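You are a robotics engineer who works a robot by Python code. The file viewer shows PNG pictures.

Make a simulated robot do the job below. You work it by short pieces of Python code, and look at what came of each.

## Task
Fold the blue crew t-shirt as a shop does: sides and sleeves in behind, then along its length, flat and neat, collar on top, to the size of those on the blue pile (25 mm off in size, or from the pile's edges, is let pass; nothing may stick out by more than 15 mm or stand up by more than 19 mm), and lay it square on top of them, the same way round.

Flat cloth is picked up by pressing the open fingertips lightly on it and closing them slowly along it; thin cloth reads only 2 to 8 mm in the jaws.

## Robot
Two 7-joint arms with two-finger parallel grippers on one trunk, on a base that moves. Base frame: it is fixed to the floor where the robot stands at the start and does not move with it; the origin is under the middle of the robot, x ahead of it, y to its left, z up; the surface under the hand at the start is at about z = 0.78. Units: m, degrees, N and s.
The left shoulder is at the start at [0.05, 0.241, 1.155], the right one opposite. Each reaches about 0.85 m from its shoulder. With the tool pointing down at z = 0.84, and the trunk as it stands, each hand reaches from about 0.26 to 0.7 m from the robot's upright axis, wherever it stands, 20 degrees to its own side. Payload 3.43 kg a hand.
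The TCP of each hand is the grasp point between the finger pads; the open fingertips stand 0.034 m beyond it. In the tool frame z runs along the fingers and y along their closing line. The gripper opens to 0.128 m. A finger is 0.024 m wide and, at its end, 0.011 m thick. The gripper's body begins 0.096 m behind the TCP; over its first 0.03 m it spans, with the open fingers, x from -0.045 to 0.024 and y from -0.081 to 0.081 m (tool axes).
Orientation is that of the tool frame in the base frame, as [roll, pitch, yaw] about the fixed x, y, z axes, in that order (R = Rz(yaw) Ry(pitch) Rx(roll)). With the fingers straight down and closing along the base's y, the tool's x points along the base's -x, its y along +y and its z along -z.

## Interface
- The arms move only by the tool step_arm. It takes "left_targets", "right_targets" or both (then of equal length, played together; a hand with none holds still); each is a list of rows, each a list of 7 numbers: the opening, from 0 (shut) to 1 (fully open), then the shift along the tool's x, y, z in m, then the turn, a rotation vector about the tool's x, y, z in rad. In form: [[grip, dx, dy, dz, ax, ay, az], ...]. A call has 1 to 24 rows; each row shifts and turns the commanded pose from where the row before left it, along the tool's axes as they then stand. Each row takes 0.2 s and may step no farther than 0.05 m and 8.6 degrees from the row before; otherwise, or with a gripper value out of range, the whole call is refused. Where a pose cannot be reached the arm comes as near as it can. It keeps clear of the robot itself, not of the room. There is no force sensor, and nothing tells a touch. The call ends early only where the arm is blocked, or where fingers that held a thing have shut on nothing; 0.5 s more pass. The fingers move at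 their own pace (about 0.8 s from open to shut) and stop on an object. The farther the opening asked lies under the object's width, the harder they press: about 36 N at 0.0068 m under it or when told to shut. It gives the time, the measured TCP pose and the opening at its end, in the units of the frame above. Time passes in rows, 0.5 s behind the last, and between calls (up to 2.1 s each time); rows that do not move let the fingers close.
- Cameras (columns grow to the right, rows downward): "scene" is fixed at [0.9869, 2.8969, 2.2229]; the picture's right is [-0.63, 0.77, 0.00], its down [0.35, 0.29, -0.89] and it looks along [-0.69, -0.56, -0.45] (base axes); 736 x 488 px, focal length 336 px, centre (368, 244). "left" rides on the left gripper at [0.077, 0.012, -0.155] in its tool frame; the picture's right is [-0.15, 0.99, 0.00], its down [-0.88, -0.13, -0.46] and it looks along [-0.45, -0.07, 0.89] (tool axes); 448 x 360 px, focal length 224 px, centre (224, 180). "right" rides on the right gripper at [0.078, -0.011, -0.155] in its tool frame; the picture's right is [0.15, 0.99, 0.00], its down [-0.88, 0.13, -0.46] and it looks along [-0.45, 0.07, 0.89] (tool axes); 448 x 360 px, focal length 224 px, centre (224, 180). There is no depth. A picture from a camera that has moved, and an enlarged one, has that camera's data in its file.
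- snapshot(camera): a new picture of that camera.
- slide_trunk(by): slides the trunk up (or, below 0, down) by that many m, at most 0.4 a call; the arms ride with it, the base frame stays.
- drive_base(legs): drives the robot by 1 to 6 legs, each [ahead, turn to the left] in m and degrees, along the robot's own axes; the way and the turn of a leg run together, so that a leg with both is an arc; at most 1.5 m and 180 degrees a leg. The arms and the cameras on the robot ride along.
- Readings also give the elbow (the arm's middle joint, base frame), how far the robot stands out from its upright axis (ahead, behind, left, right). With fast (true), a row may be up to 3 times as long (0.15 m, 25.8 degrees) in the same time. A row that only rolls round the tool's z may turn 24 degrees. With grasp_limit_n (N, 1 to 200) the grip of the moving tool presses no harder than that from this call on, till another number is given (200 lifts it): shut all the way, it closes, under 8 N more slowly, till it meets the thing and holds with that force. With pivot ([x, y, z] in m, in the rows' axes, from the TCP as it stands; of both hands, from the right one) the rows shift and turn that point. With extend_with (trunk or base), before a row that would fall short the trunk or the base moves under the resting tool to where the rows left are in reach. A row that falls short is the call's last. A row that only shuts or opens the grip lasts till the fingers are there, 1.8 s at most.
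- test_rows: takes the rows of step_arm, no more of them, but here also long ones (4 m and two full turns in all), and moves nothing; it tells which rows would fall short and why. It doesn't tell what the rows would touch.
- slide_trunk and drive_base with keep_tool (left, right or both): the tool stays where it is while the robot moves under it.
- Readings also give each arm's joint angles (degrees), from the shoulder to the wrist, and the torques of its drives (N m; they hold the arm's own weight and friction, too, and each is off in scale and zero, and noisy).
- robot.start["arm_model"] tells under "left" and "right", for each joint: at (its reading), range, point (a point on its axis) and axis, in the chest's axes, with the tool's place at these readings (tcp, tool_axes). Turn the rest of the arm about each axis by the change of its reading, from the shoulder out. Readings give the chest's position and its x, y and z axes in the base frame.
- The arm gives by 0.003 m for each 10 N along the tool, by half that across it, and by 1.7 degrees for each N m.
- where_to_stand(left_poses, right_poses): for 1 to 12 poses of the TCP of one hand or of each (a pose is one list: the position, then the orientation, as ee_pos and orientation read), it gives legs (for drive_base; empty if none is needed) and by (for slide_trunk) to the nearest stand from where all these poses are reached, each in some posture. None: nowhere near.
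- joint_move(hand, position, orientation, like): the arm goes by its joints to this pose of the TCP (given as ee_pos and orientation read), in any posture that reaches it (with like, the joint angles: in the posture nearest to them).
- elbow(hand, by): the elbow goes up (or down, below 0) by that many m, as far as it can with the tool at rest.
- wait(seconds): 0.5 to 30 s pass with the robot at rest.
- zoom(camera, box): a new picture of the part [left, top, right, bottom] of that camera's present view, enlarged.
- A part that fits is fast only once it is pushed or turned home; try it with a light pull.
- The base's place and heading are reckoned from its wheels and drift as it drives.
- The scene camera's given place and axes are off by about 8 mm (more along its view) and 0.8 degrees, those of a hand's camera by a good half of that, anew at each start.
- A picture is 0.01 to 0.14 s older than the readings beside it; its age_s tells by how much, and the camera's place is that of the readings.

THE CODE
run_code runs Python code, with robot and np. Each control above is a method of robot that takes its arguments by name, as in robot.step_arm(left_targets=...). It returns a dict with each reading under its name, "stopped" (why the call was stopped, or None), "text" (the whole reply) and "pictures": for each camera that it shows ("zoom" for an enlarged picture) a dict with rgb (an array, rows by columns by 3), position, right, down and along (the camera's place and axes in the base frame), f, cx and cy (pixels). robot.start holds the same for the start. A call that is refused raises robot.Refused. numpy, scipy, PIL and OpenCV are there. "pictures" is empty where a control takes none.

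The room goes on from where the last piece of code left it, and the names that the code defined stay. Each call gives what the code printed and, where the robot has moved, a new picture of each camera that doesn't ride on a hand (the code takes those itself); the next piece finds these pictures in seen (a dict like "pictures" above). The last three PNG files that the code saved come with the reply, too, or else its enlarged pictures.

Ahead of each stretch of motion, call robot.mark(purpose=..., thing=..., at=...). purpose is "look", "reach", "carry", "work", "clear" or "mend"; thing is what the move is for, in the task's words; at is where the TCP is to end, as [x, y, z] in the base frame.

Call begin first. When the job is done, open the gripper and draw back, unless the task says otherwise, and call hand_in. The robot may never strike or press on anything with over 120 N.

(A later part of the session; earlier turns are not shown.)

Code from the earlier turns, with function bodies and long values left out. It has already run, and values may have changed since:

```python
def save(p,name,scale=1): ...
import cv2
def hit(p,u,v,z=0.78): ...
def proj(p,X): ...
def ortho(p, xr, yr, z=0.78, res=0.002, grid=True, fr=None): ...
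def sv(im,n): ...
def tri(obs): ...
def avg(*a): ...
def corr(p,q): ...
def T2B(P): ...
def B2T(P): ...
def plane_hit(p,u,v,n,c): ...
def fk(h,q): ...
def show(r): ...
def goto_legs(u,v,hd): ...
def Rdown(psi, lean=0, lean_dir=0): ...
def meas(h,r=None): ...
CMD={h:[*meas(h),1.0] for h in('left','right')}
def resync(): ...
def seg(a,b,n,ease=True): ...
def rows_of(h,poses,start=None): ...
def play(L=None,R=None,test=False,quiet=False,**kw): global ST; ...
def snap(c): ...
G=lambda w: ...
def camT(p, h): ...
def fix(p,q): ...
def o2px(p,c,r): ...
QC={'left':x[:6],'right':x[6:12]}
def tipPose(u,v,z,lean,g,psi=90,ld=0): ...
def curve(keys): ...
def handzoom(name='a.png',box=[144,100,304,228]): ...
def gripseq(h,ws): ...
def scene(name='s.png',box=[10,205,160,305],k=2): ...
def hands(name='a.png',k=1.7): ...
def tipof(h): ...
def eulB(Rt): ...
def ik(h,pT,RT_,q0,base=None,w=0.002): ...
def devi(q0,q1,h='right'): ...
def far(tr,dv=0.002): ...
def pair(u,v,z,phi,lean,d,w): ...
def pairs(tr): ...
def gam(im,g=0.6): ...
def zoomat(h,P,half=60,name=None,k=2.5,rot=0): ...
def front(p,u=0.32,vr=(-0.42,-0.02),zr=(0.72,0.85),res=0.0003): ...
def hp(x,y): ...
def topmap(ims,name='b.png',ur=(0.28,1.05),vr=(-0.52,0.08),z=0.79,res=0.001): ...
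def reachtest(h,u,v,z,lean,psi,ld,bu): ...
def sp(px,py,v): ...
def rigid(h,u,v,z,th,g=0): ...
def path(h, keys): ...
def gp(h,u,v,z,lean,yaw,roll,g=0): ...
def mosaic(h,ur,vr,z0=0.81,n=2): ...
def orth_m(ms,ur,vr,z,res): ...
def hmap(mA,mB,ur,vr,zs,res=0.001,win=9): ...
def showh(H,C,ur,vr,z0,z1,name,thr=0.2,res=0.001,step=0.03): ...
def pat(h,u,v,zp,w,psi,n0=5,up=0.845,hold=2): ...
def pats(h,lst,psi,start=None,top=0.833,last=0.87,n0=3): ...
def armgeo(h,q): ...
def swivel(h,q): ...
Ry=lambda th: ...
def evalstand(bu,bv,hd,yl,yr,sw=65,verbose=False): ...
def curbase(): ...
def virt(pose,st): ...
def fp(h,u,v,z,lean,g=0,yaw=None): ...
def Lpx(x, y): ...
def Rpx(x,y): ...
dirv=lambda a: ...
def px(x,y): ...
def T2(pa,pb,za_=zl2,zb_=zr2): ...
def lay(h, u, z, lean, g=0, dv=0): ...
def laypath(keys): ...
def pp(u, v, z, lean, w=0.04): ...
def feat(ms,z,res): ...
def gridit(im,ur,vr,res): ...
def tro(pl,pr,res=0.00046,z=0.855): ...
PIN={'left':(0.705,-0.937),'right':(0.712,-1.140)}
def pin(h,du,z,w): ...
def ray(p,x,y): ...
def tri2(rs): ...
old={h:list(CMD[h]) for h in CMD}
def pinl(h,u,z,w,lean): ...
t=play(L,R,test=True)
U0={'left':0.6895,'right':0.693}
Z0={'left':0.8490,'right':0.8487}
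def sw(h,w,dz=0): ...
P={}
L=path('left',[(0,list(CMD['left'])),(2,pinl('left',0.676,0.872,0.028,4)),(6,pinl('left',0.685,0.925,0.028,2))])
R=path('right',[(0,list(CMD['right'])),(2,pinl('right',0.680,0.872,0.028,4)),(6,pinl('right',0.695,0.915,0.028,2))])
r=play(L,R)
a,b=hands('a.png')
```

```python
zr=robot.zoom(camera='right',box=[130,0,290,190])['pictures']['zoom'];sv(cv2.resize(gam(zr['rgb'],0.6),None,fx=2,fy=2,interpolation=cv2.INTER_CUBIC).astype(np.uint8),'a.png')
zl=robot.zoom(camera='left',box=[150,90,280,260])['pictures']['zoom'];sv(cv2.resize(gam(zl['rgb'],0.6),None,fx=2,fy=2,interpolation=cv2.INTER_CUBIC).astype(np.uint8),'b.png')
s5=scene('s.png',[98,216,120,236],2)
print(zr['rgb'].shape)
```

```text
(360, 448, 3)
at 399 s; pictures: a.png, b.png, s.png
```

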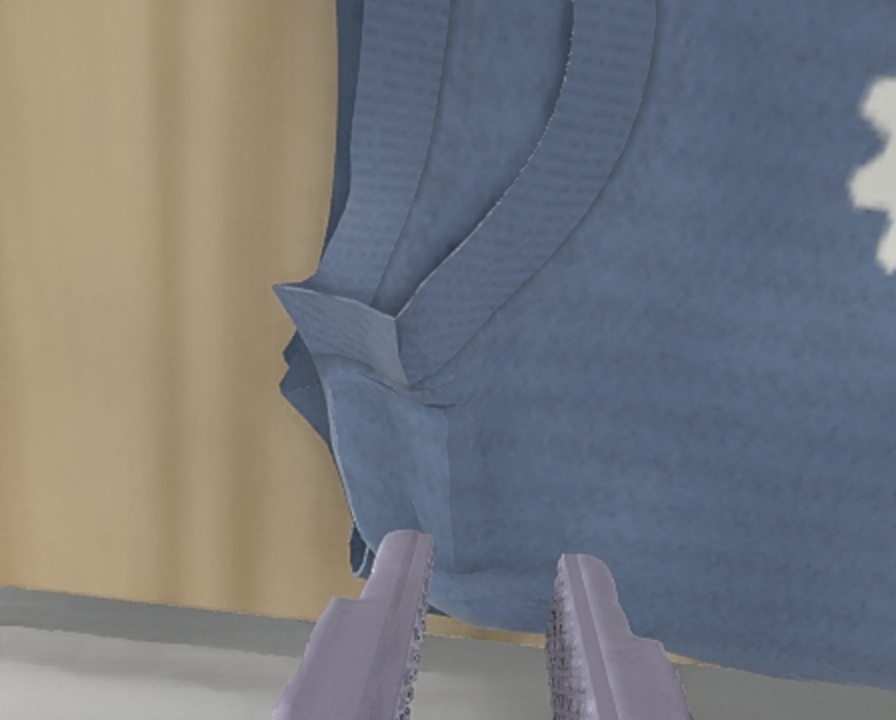

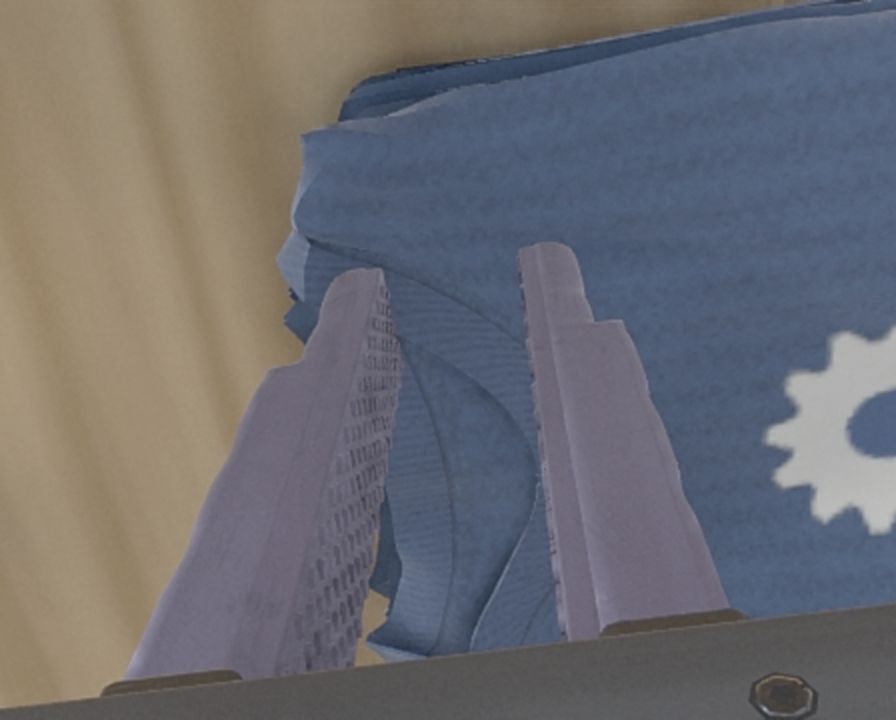

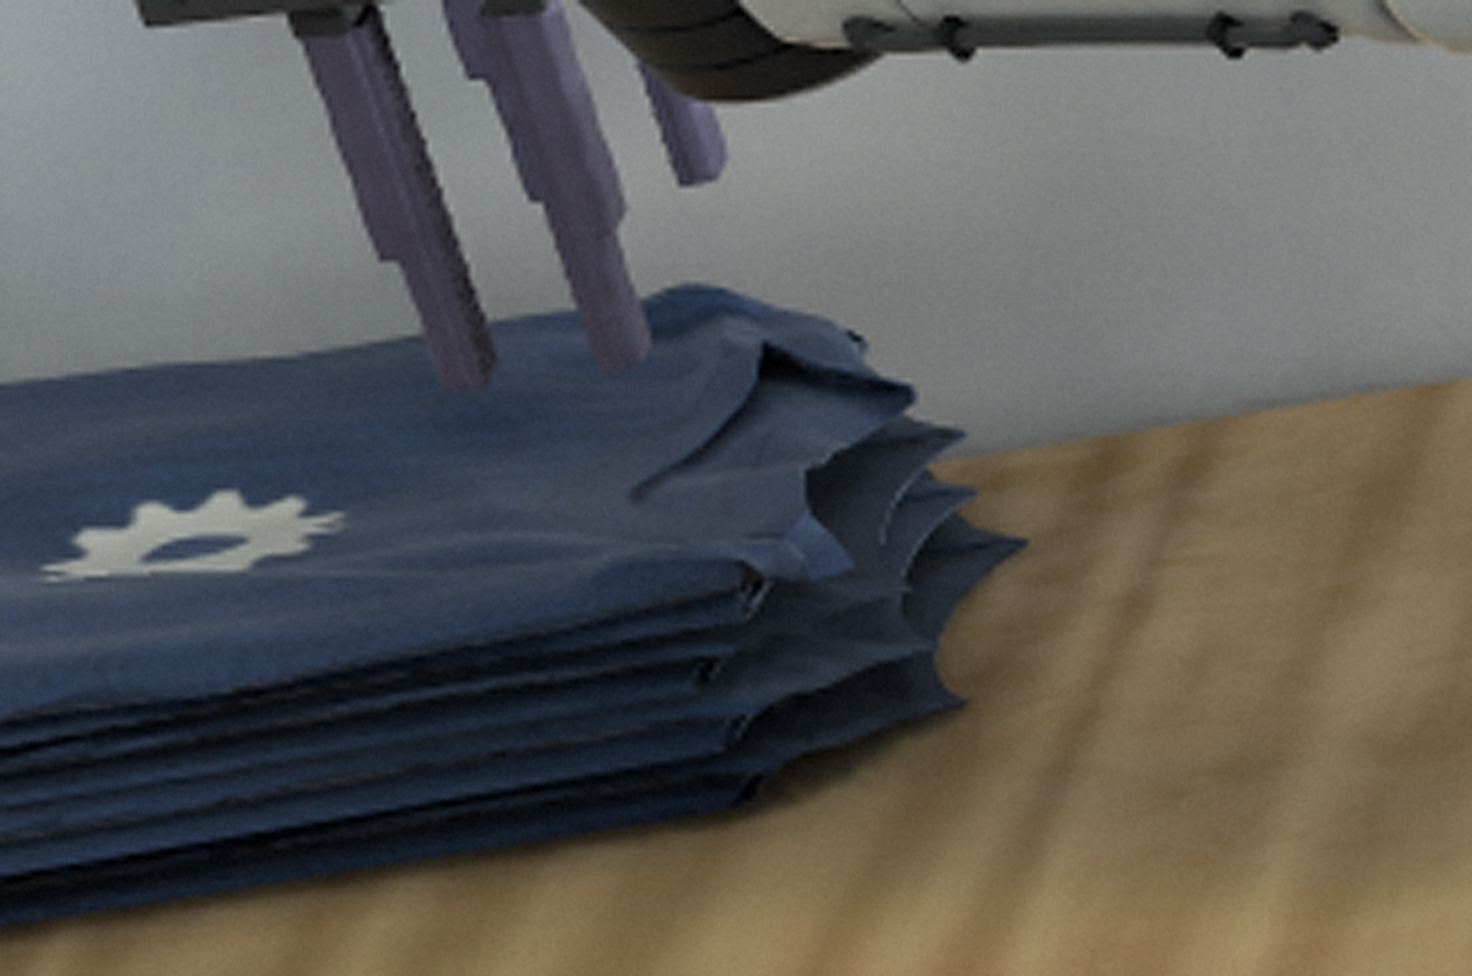

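```python
ZR=fix(zr,QC['right']);ZL=fix(zl,QC['left'])
def projT(p,P):
    d=T2B(np.array(P))-np.array(p['position']);z=d@np.array(p['along'])
    return np.array([p['cx']+p['f']*(d@np.array(p['right']))/z,p['cy']+p['f']*(d@np.array(p['down']))/z])
pm,Rm=meas('left');tp=pm+0.034*Rm[:,2]
for s in(1,-1): print('left finger',projT(s5,tp+s*Rm[:,1]*(0.01375+0.0055))*2)
pm,Rm=meas('right');tp=pm+0.034*Rm[:,2]
for s in(1,-1): print('right finger',projT(s5,tp+s*Rm[:,1]*(0.01375+0.0055))*2)
g,e=tri2([ray(a,543/1.7,322/1.7),ray(b,1371/1.7-448,60/1.7)]);print(g,e,projT(s5,g)*2)
```

```text
left finger [388.88338994 417.47743012]
left finger [540.44710481 398.06507252]
right finger [468.41263384 229.11445168]
right finger [612.58526927 211.28437653]
[ 0.81313566 -1.025103    0.85242399] [np.float64(0.0), np.float64(0.0)] [102.7718697  598.81692591]
at 399 s; pictures: none, as the robot has not moved
```

```python
def rs(p,x,y,off=(85,-29)): return ray(p,(x-off[0])/2,(y-off[1])/2)
for n,(pr_,ps) in {'tip':((274,285),(914,390)),'inner':((396,317),(765,345)),'outer':((412,385),(730,320)),'side':((455,575),(690,287)),'hem corner':((352,572),(866,340))}.items():
    print(n,tri2([ray(ZR,pr_[0]/2,pr_[1]/2),rs(s5,*ps)]))
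print('tip L+R',tri2([ray(ZR,137,142.5),ray(ZL,367/2,641/2)]))
for n,(pr_,ps) in {'ltip':((277,261),(852,568)),'lcorner':((303,135),(760,572)),'lband':((305,236),(790,545))}.items():
    print(n,tri2([ray(ZL,pr_[0]/2,pr_[1]/2),rs(s5,*ps)]))
```

```text
tip (array([ 0.63009272, -1.08840541,  0.85183131]), [np.float64(1.2), np.float64(1.2)])
inner (array([ 0.66416172, -1.08930833,  0.87458484]), [np.float64(1.2), np.float64(1.2)])
outer (array([ 0.67177594, -1.10326009,  0.88048185]), [np.float64(0.6), np.float64(0.6)])
side (array([ 0.68922043, -1.15238901,  0.87775454]), [np.float64(1.0), np.float64(1.0)])
hem corner (array([ 0.65518998, -1.16919906,  0.84452371]), [np.float64(1.6), np.float64(1.6)])
tip L+R (array([ 0.63037747, -1.0884302 ,  0.84731956]), [np.float64(0.0), np.float64(0.0)])
ltip (array([ 0.63150057, -0.9449549 ,  0.84500563]), [np.float64(0.4), np.float64(0.4)])
lcorner (array([ 0.64815084, -0.90799764,  0.86088529]), [np.float64(2.2), np.float64(2.2)])
lband (array([ 0.64320912, -0.93500829,  0.85898424]), [np.float64(1.2), np.float64(1.2)])
at 399 s; pictures: none, as the robot has not moved
```

```python
def onz(p,x,y,z):
    o,d=ray(p,x,y);return o+d*(z-o[2])/d[2]
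for q in [(274,285),(312,355),(330,400),(336,450),(355,515),(375,552),(352,530),(352,572),(440,612)]:
    print(q,np.round(onz(ZR,q[0]/2,q[1]/2,0.852),4),np.round(onz(ZR,q[0]/2,q[1]/2,0.862),4))
sv(gam(ortho(ZR,(0.60,0.74),(-1.20,-1.02),z=0.856,res=0.0002,fr=T2B),0.6),'b.png')
```

```text
(274, 285) [ 0.6313 -1.0881  0.852 ] [ 0.6332 -1.0873  0.862 ]
(312, 355) [ 0.642  -1.1041  0.852 ] [ 0.6436 -1.1027  0.862 ]
(330, 400) [ 0.6476 -1.1153  0.852 ] [ 0.6489 -1.1134  0.862 ]
(336, 450) [ 0.6502 -1.129   0.852 ] [ 0.6514 -1.1266  0.862 ]
(355, 515) [ 0.657  -1.1475  0.852 ] [ 0.6579 -1.1444  0.862 ]
(375, 552) [ 0.6639 -1.1583  0.852 ] [ 0.6646 -1.1547  0.862 ]
(352, 530) [ 0.6565 -1.1523  0.852 ] [ 0.6574 -1.1489  0.862 ]
(352, 572) [ 0.6574 -1.1657  0.852 ] [ 0.6583 -1.1619  0.862 ]
(440, 612) [ 0.6861 -1.1754  0.852 ] [ 0.6858 -1.1711  0.862 ]
at 399 s; pictures: b.png
```

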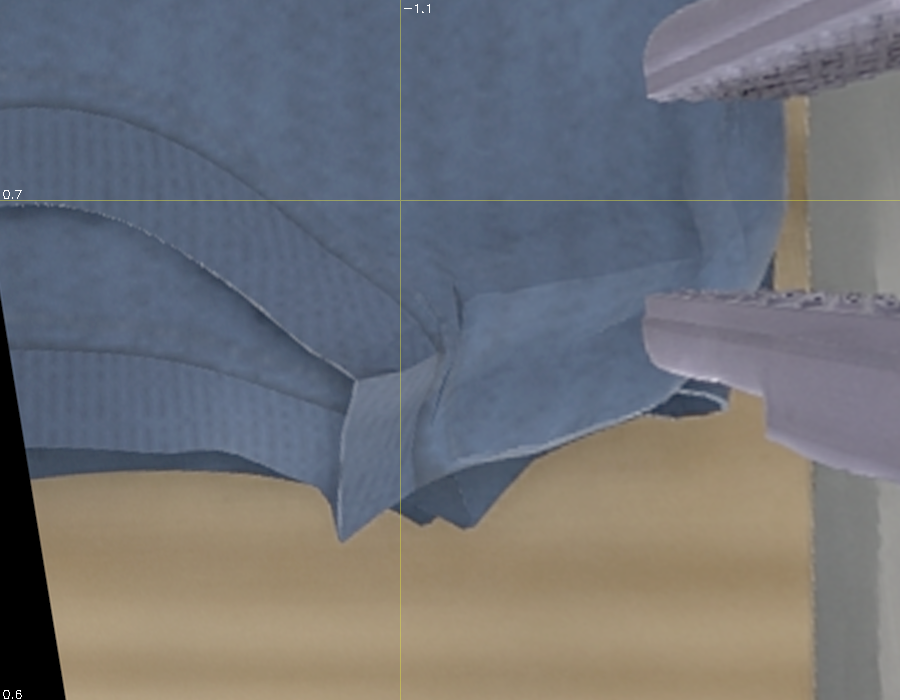

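```python
robot.mark(purpose='mend',thing='blue crew t-shirt',at=T2B(np.array([0.621,-1.11,0.90])).tolist())
r=robot.drive_base(legs=[[-0.05,0]]);ST=r;resync()
def ff(u,v,z,w=0.04,psi=110,lean=0):
    # (u,v,z): middle of the far fingertip
    Rr=Rdown(psi,lean,psi-90);y=Rr[:,1]
    y=y if y[0]>0 else -y
    c=np.array([u,v,z])-y*(w/2+0.0055)
    return [c-0.034*Rr[:,2],Rr,G(w)]
L=path('left',[(0,list(CMD['left'])),(7,tipPose(0.64,-0.885,0.935,12,G(0.06),90,-90))])
R=path('right',[(0,list(CMD['right'])),(7,ff(0.645,-1.101,0.876))])
t=play(L,R,test=True)
if 'every row' in t['text']:
    r=play(L,R)
    print(B2T(r['right_elbow']))
a,b=hands('a.png')
s5=scene('s.png',[98,216,120,236],2)
topmap([a,b],ur=(0.58,0.78),vr=(-1.22,-0.88),res=0.0005,z=0.855)
```

```text
every row is in reach
stopped: None t 402.4
left T [ 0.6389 -0.8774  0.9688] [179.9, 12.1, 66.5] w 0.0596 q [76.7, 6.4, -58.2, 68.9, 69.3, -100.7, -19.1] tq [17.22, -1.04, 4.5, 1.14, 0.03, 0.24, 0.02]
right T [ 0.6204 -1.1103  0.9106] [179.8, 0.0, 86.4] w 0.0403 q [72.6, 25.1, -55.9, 61.7, 62.9, -104.3, 82.5] tq [16.16, 0.36, 4.41, 2.6, 0.03, 0.19, -0.07]
base T [ 0.116 -0.721] -16.0 chest z 1.1553
left err mm [-1.1  0.6  0.5] deg [-0.1 -0.1  0.1]
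right err mm [-0.7 -0.5  0.6] deg [ 0.1 -0.2 -0.1]
[ 0.33012407 -1.15635769  1.08      ]
at 402 s; pictures: scene, a.png, s.png, b.png
```

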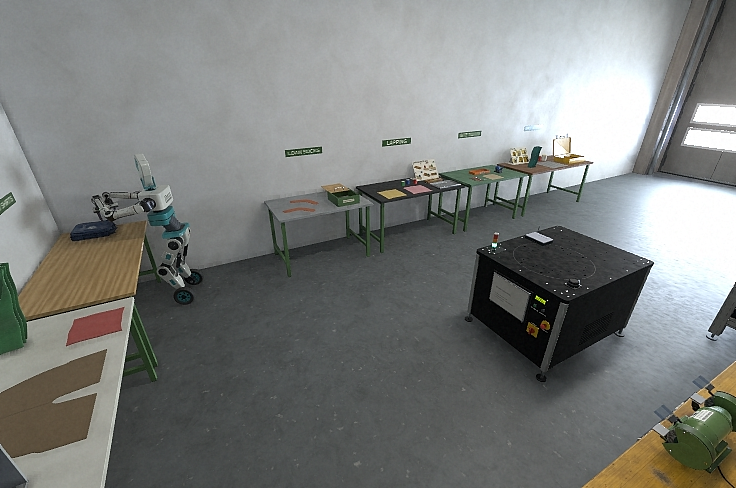

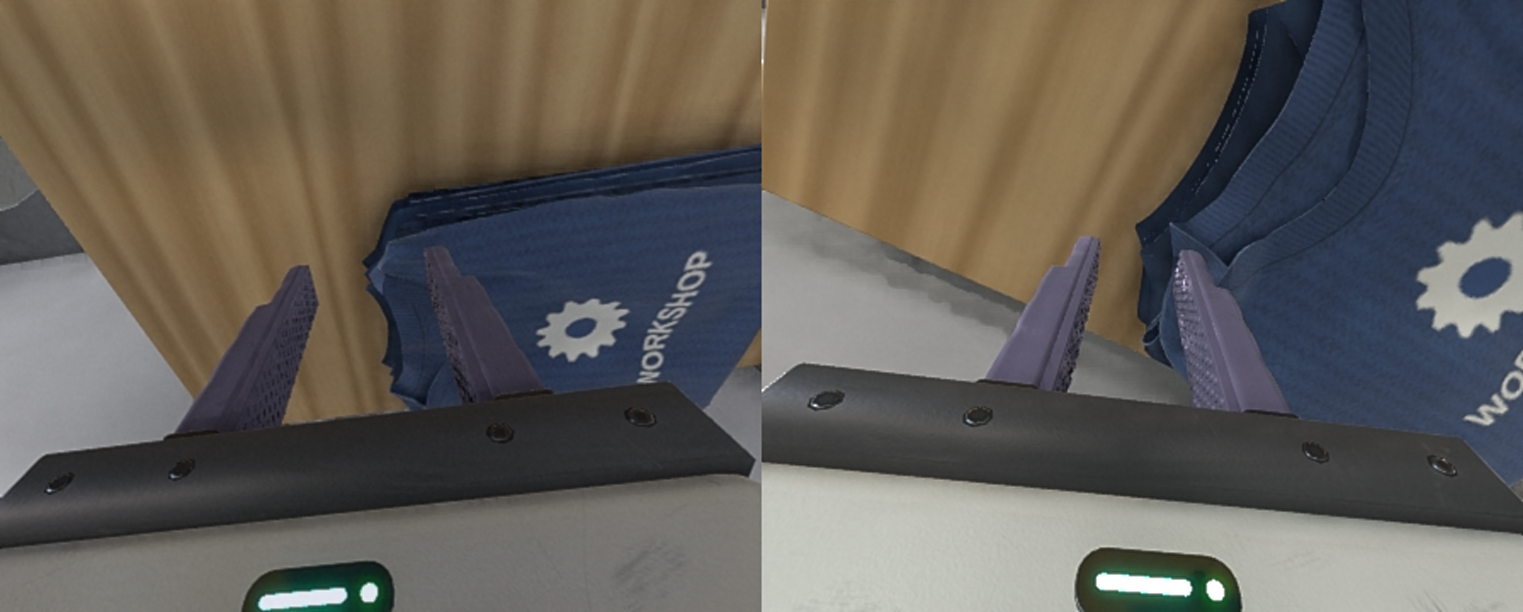

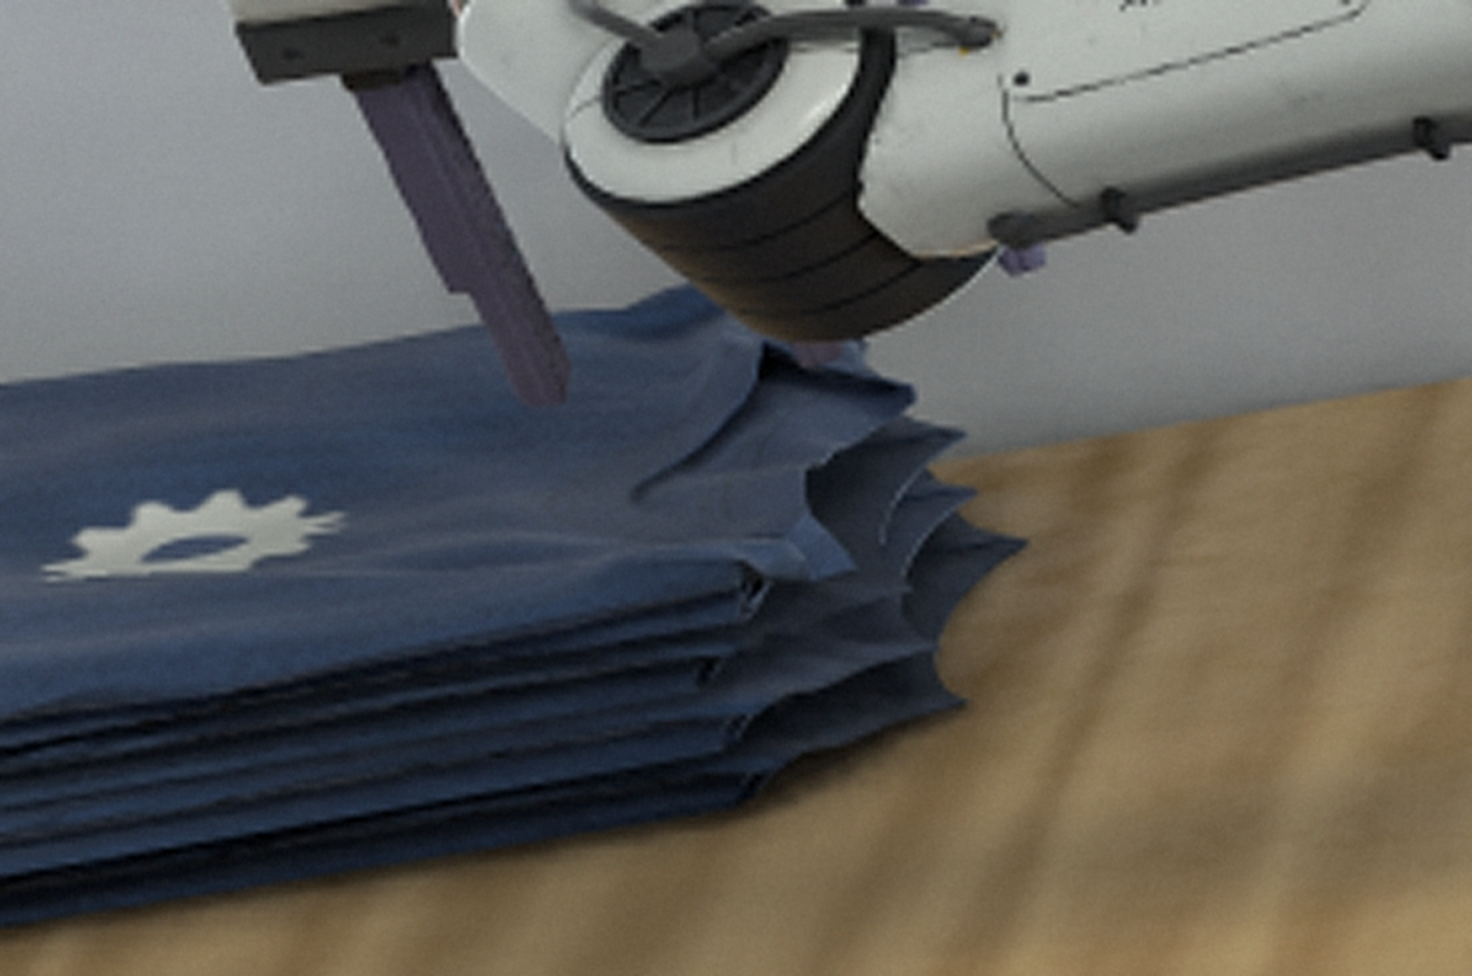

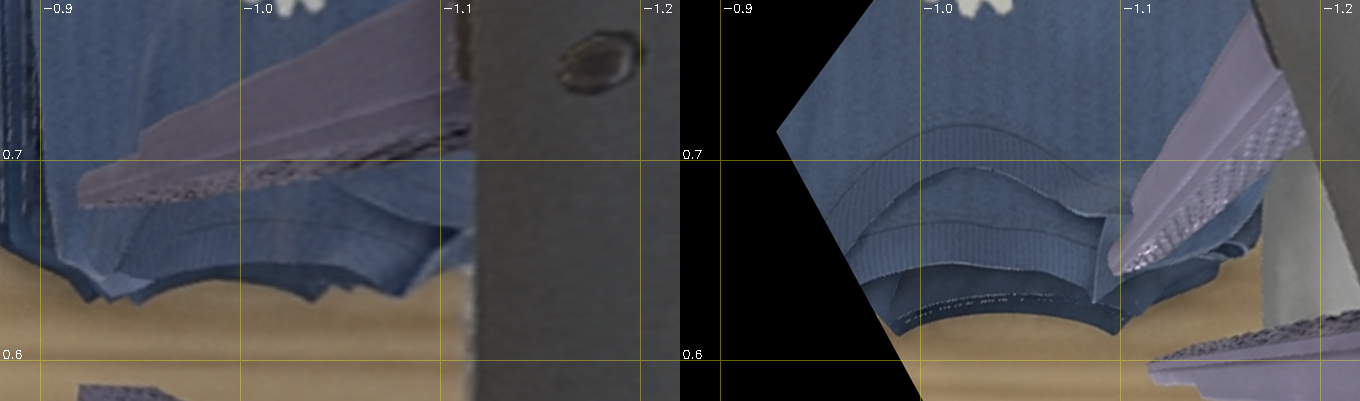

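```python
robot.mark(purpose='mend',thing='blue crew t-shirt',at=T2B(np.array([0.617,-1.11,0.876])).tolist())
R=path('right',[(0,list(CMD['right'])),(3,ff(0.6425,-1.100,0.856)),(7,ff(0.6405,-1.101,0.8422))])
r=play(R=R)
a,b=hands('a.png')
s5=scene('s.png',[98,216,120,236],2)
topmap([a,b],ur=(0.58,0.78),vr=(-1.22,-0.88),res=0.0005,z=0.85)
```

```text
stopped: None t 404.1
left T [ 0.6392 -0.8775  0.9687] [179.9, 12.0, 66.5] w 0.0596 q [76.8, 6.3, -58.2, 68.7, 69.3, -100.7, -19.2] tq [16.82, -0.62, 4.48, 1.58, 0.0, 0.32, 0.05]
right T [ 0.616  -1.1098  0.8769] [179.8, -0.1, 86.3] w 0.0403 q [68.9, 25.7, -56.2, 62.8, 61.7, -101.2, 82.7] tq [15.67, 1.58, 4.31, 2.61, 0.08, 0.16, -0.12]
base T [ 0.116 -0.721] -16.0 chest z 1.1553
right err mm [-0.5 -0.1  0.7] deg [ 0.2 -0.2 -0.2]
at 404 s; pictures: scene, a.png, s.png, b.png
```

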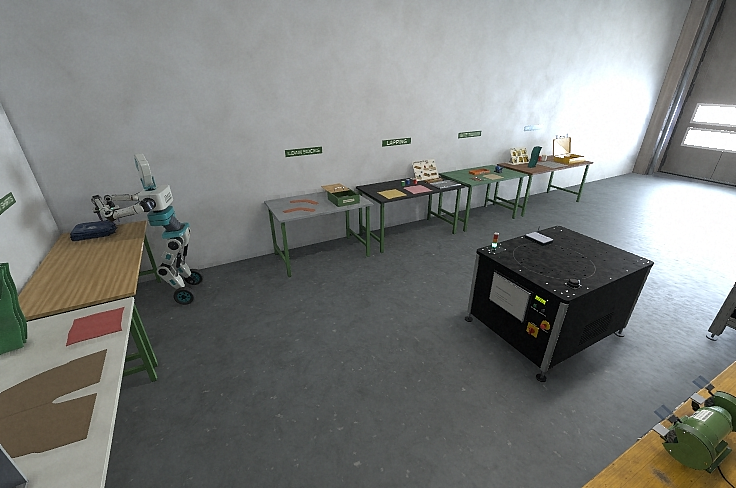

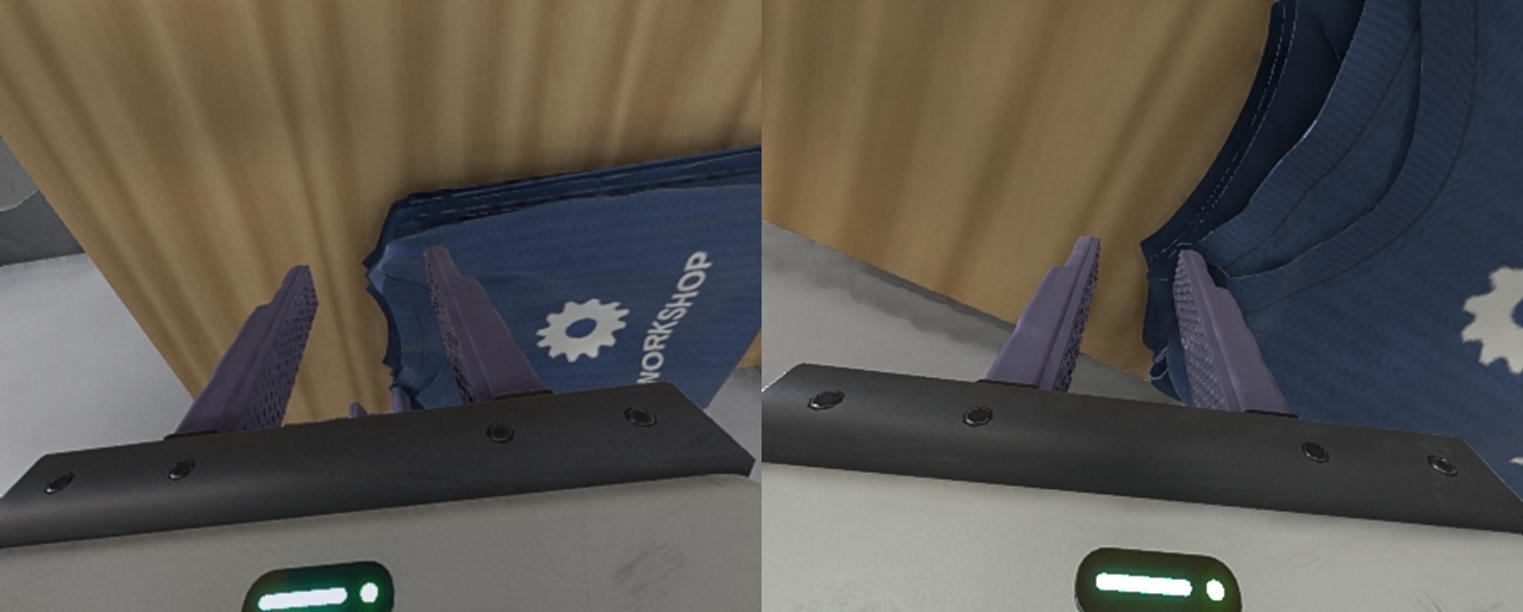

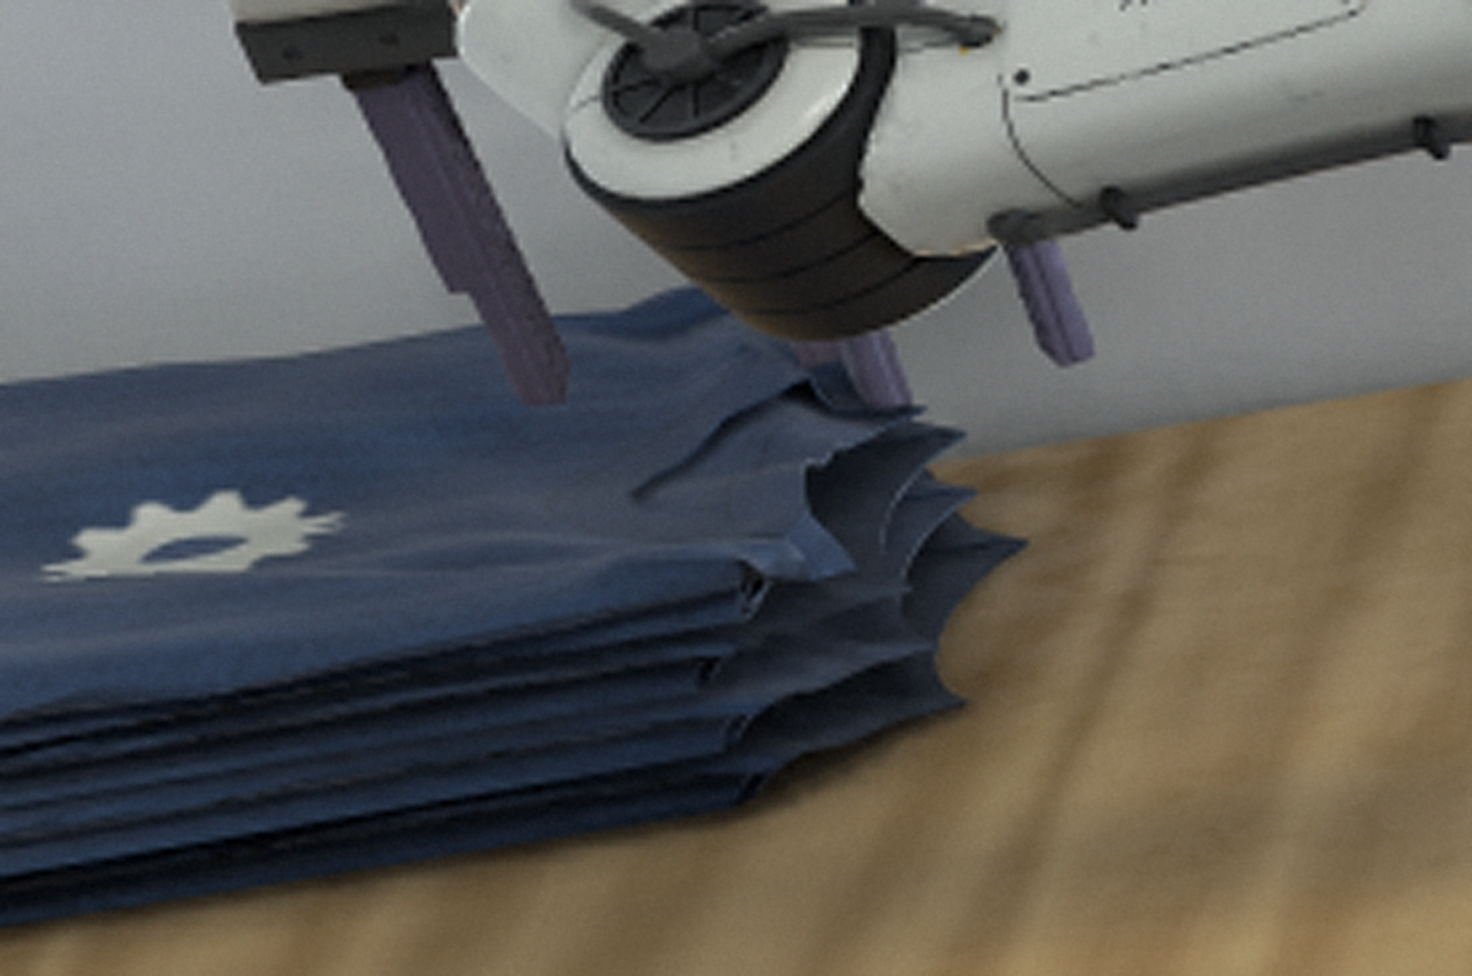

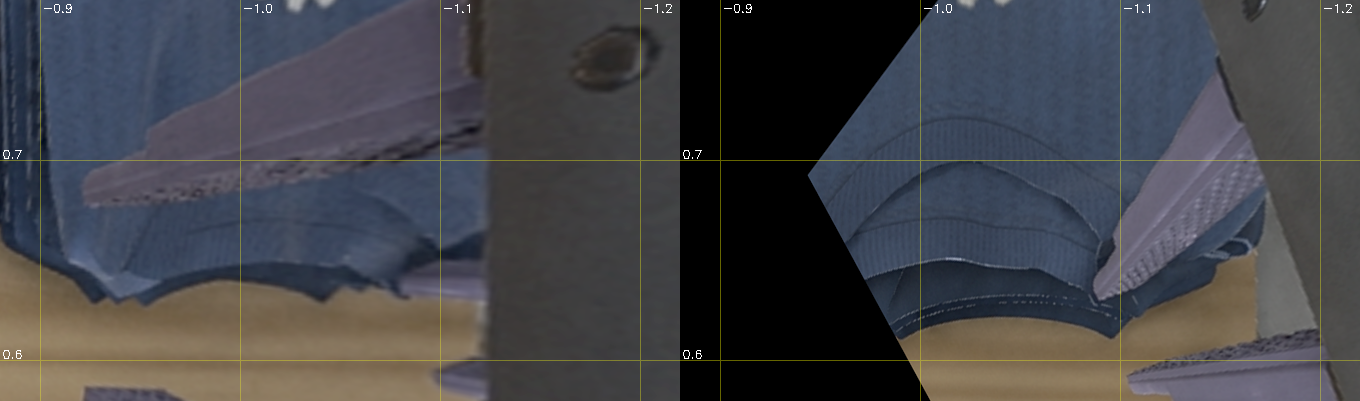

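```python
robot.mark(purpose='mend',thing='blue crew t-shirt',at=T2B(np.array([0.604,-1.12,0.875])).tolist())
R=path('right',[(0,list(CMD['right'])),(1,ff(0.6402,-1.1012,0.8413)),(7,ff(0.6275,-1.111,0.8411))])
r=play(R=R);print(B2T(r['right_elbow']))
a,b=hands('a.png')
s5=scene('s.png',[98,216,120,236],2)
topmap([a,b],ur=(0.58,0.78),vr=(-1.22,-0.88),res=0.0005,z=0.85)
```

```text
stopped: None t 405.9
left T [ 0.6392 -0.8775  0.9687] [179.9, 12.0, 66.5] w 0.0596 q [76.8, 6.3, -58.2, 68.7, 69.3, -100.7, -19.2] tq [17.05, -0.69, 4.43, 1.67, -0.01, 0.31, 0.05]
right T [ 0.6027 -1.1197  0.8757] [179.7, -0.1, 86.3] w 0.0403 q [67.4, 28.7, -55.4, 66.7, 62.2, -101.8, 83.2] tq [16.0, 1.83, 4.64, 2.09, 0.01, -0.08, -0.18]
base T [ 0.116 -0.721] -16.0 chest z 1.1553
right err mm [-0.9  0.   0.6] deg [ 0.2 -0.2 -0.2]
[ 0.30971681 -1.16960698  1.058     ]
at 406 s; pictures: scene, a.png, s.png, b.png
```

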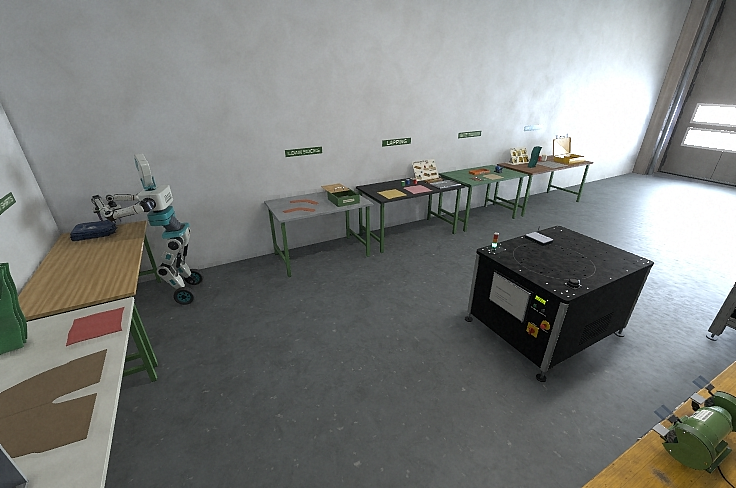

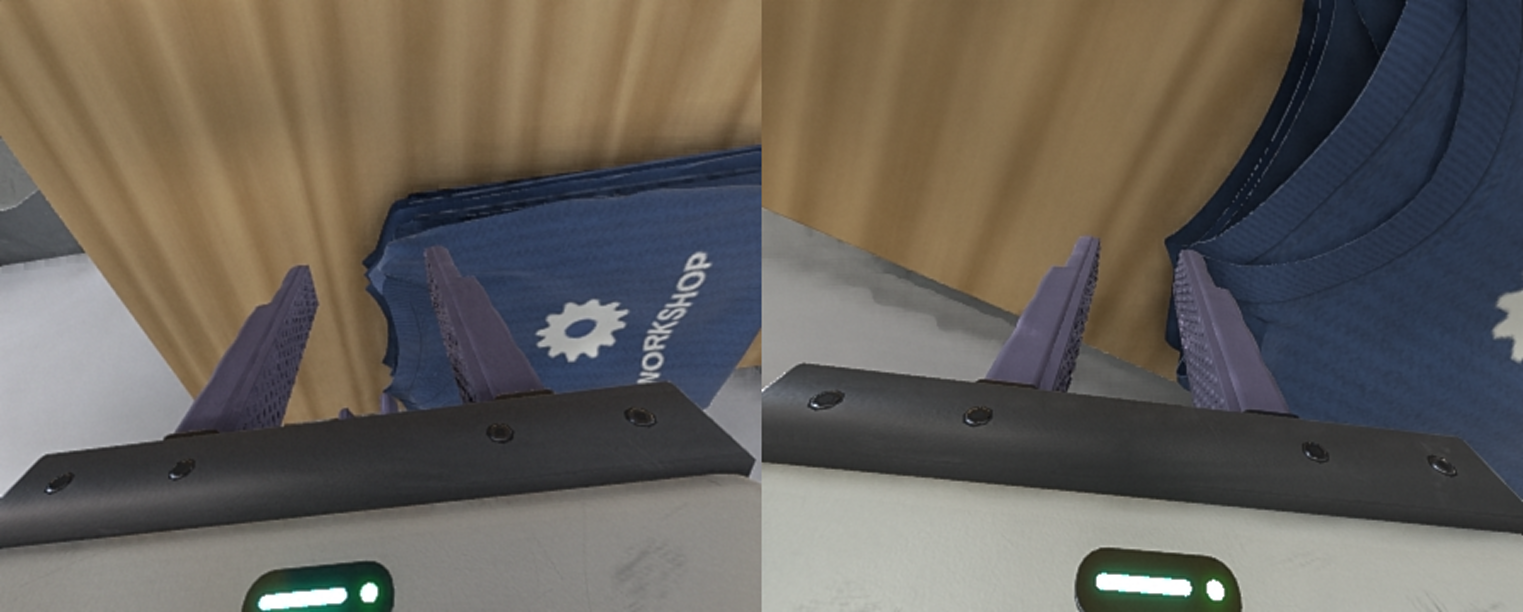

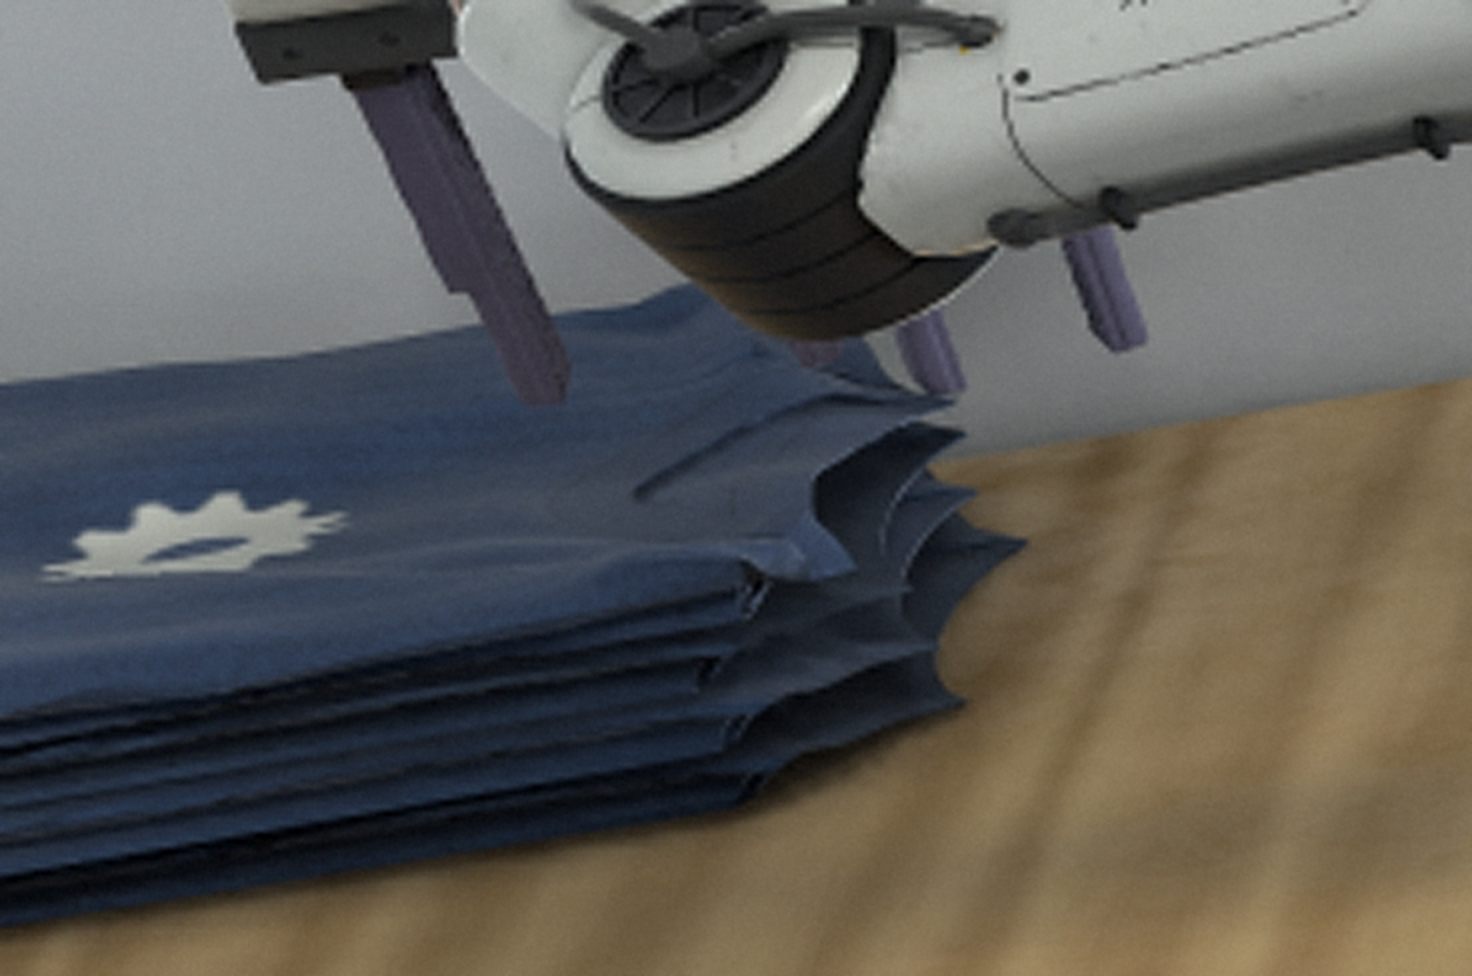

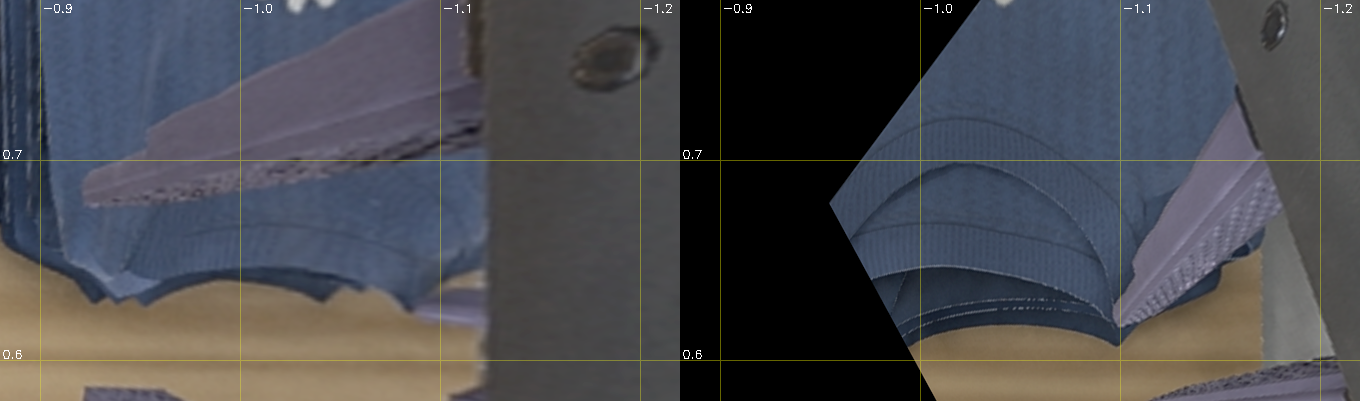

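```python
robot.mark(purpose='mend',thing='blue crew t-shirt',at=T2B(np.array([0.64,-1.152,0.925])).tolist())
R=path('right',[(0,list(CMD['right'])),(2,ff(0.6275,-1.112,0.865)),(6,ff(0.661,-1.145,0.893))])
r=play(R=R);print(B2T(r['right_elbow']))
a,b=hands('a.png')
s5=scene('s.png',[98,216,120,236],2)
zr=robot.zoom(camera='right',box=[170,30,330,220])['pictures']['zoom'];ZR=fix(zr,QC['right'])
sv(gam(ortho(ZR,(0.60,0.76),(-1.22,-1.02),z=0.856,res=0.0002,fr=T2B),0.6),'b.png')
```

```text
stopped: None t 407.7
left T [ 0.6392 -0.8775  0.9687] [179.9, 12.0, 66.5] w 0.0596 q [76.8, 6.3, -58.2, 68.7, 69.2, -100.7, -19.1] tq [16.94, -0.68, 4.63, 1.38, 0.05, 0.33, 0.01]
right T [ 0.6361 -1.1538  0.9278] [179.9, -0.2, 86.3] w 0.0403 q [77.5, 23.0, -55.1, 48.4, 61.1, -103.4, 72.5] tq [17.23, 1.27, 3.34, 2.6, 0.01, 0.19, -0.05]
base T [ 0.116 -0.721] -16.0 chest z 1.1553
right err mm [-0.9 -0.   0.8] deg [ 0.2 -0.  -0.2]
[ 0.34124454 -1.14933379  1.103     ]
at 408 s; pictures: scene, a.png, s.png, b.png
```

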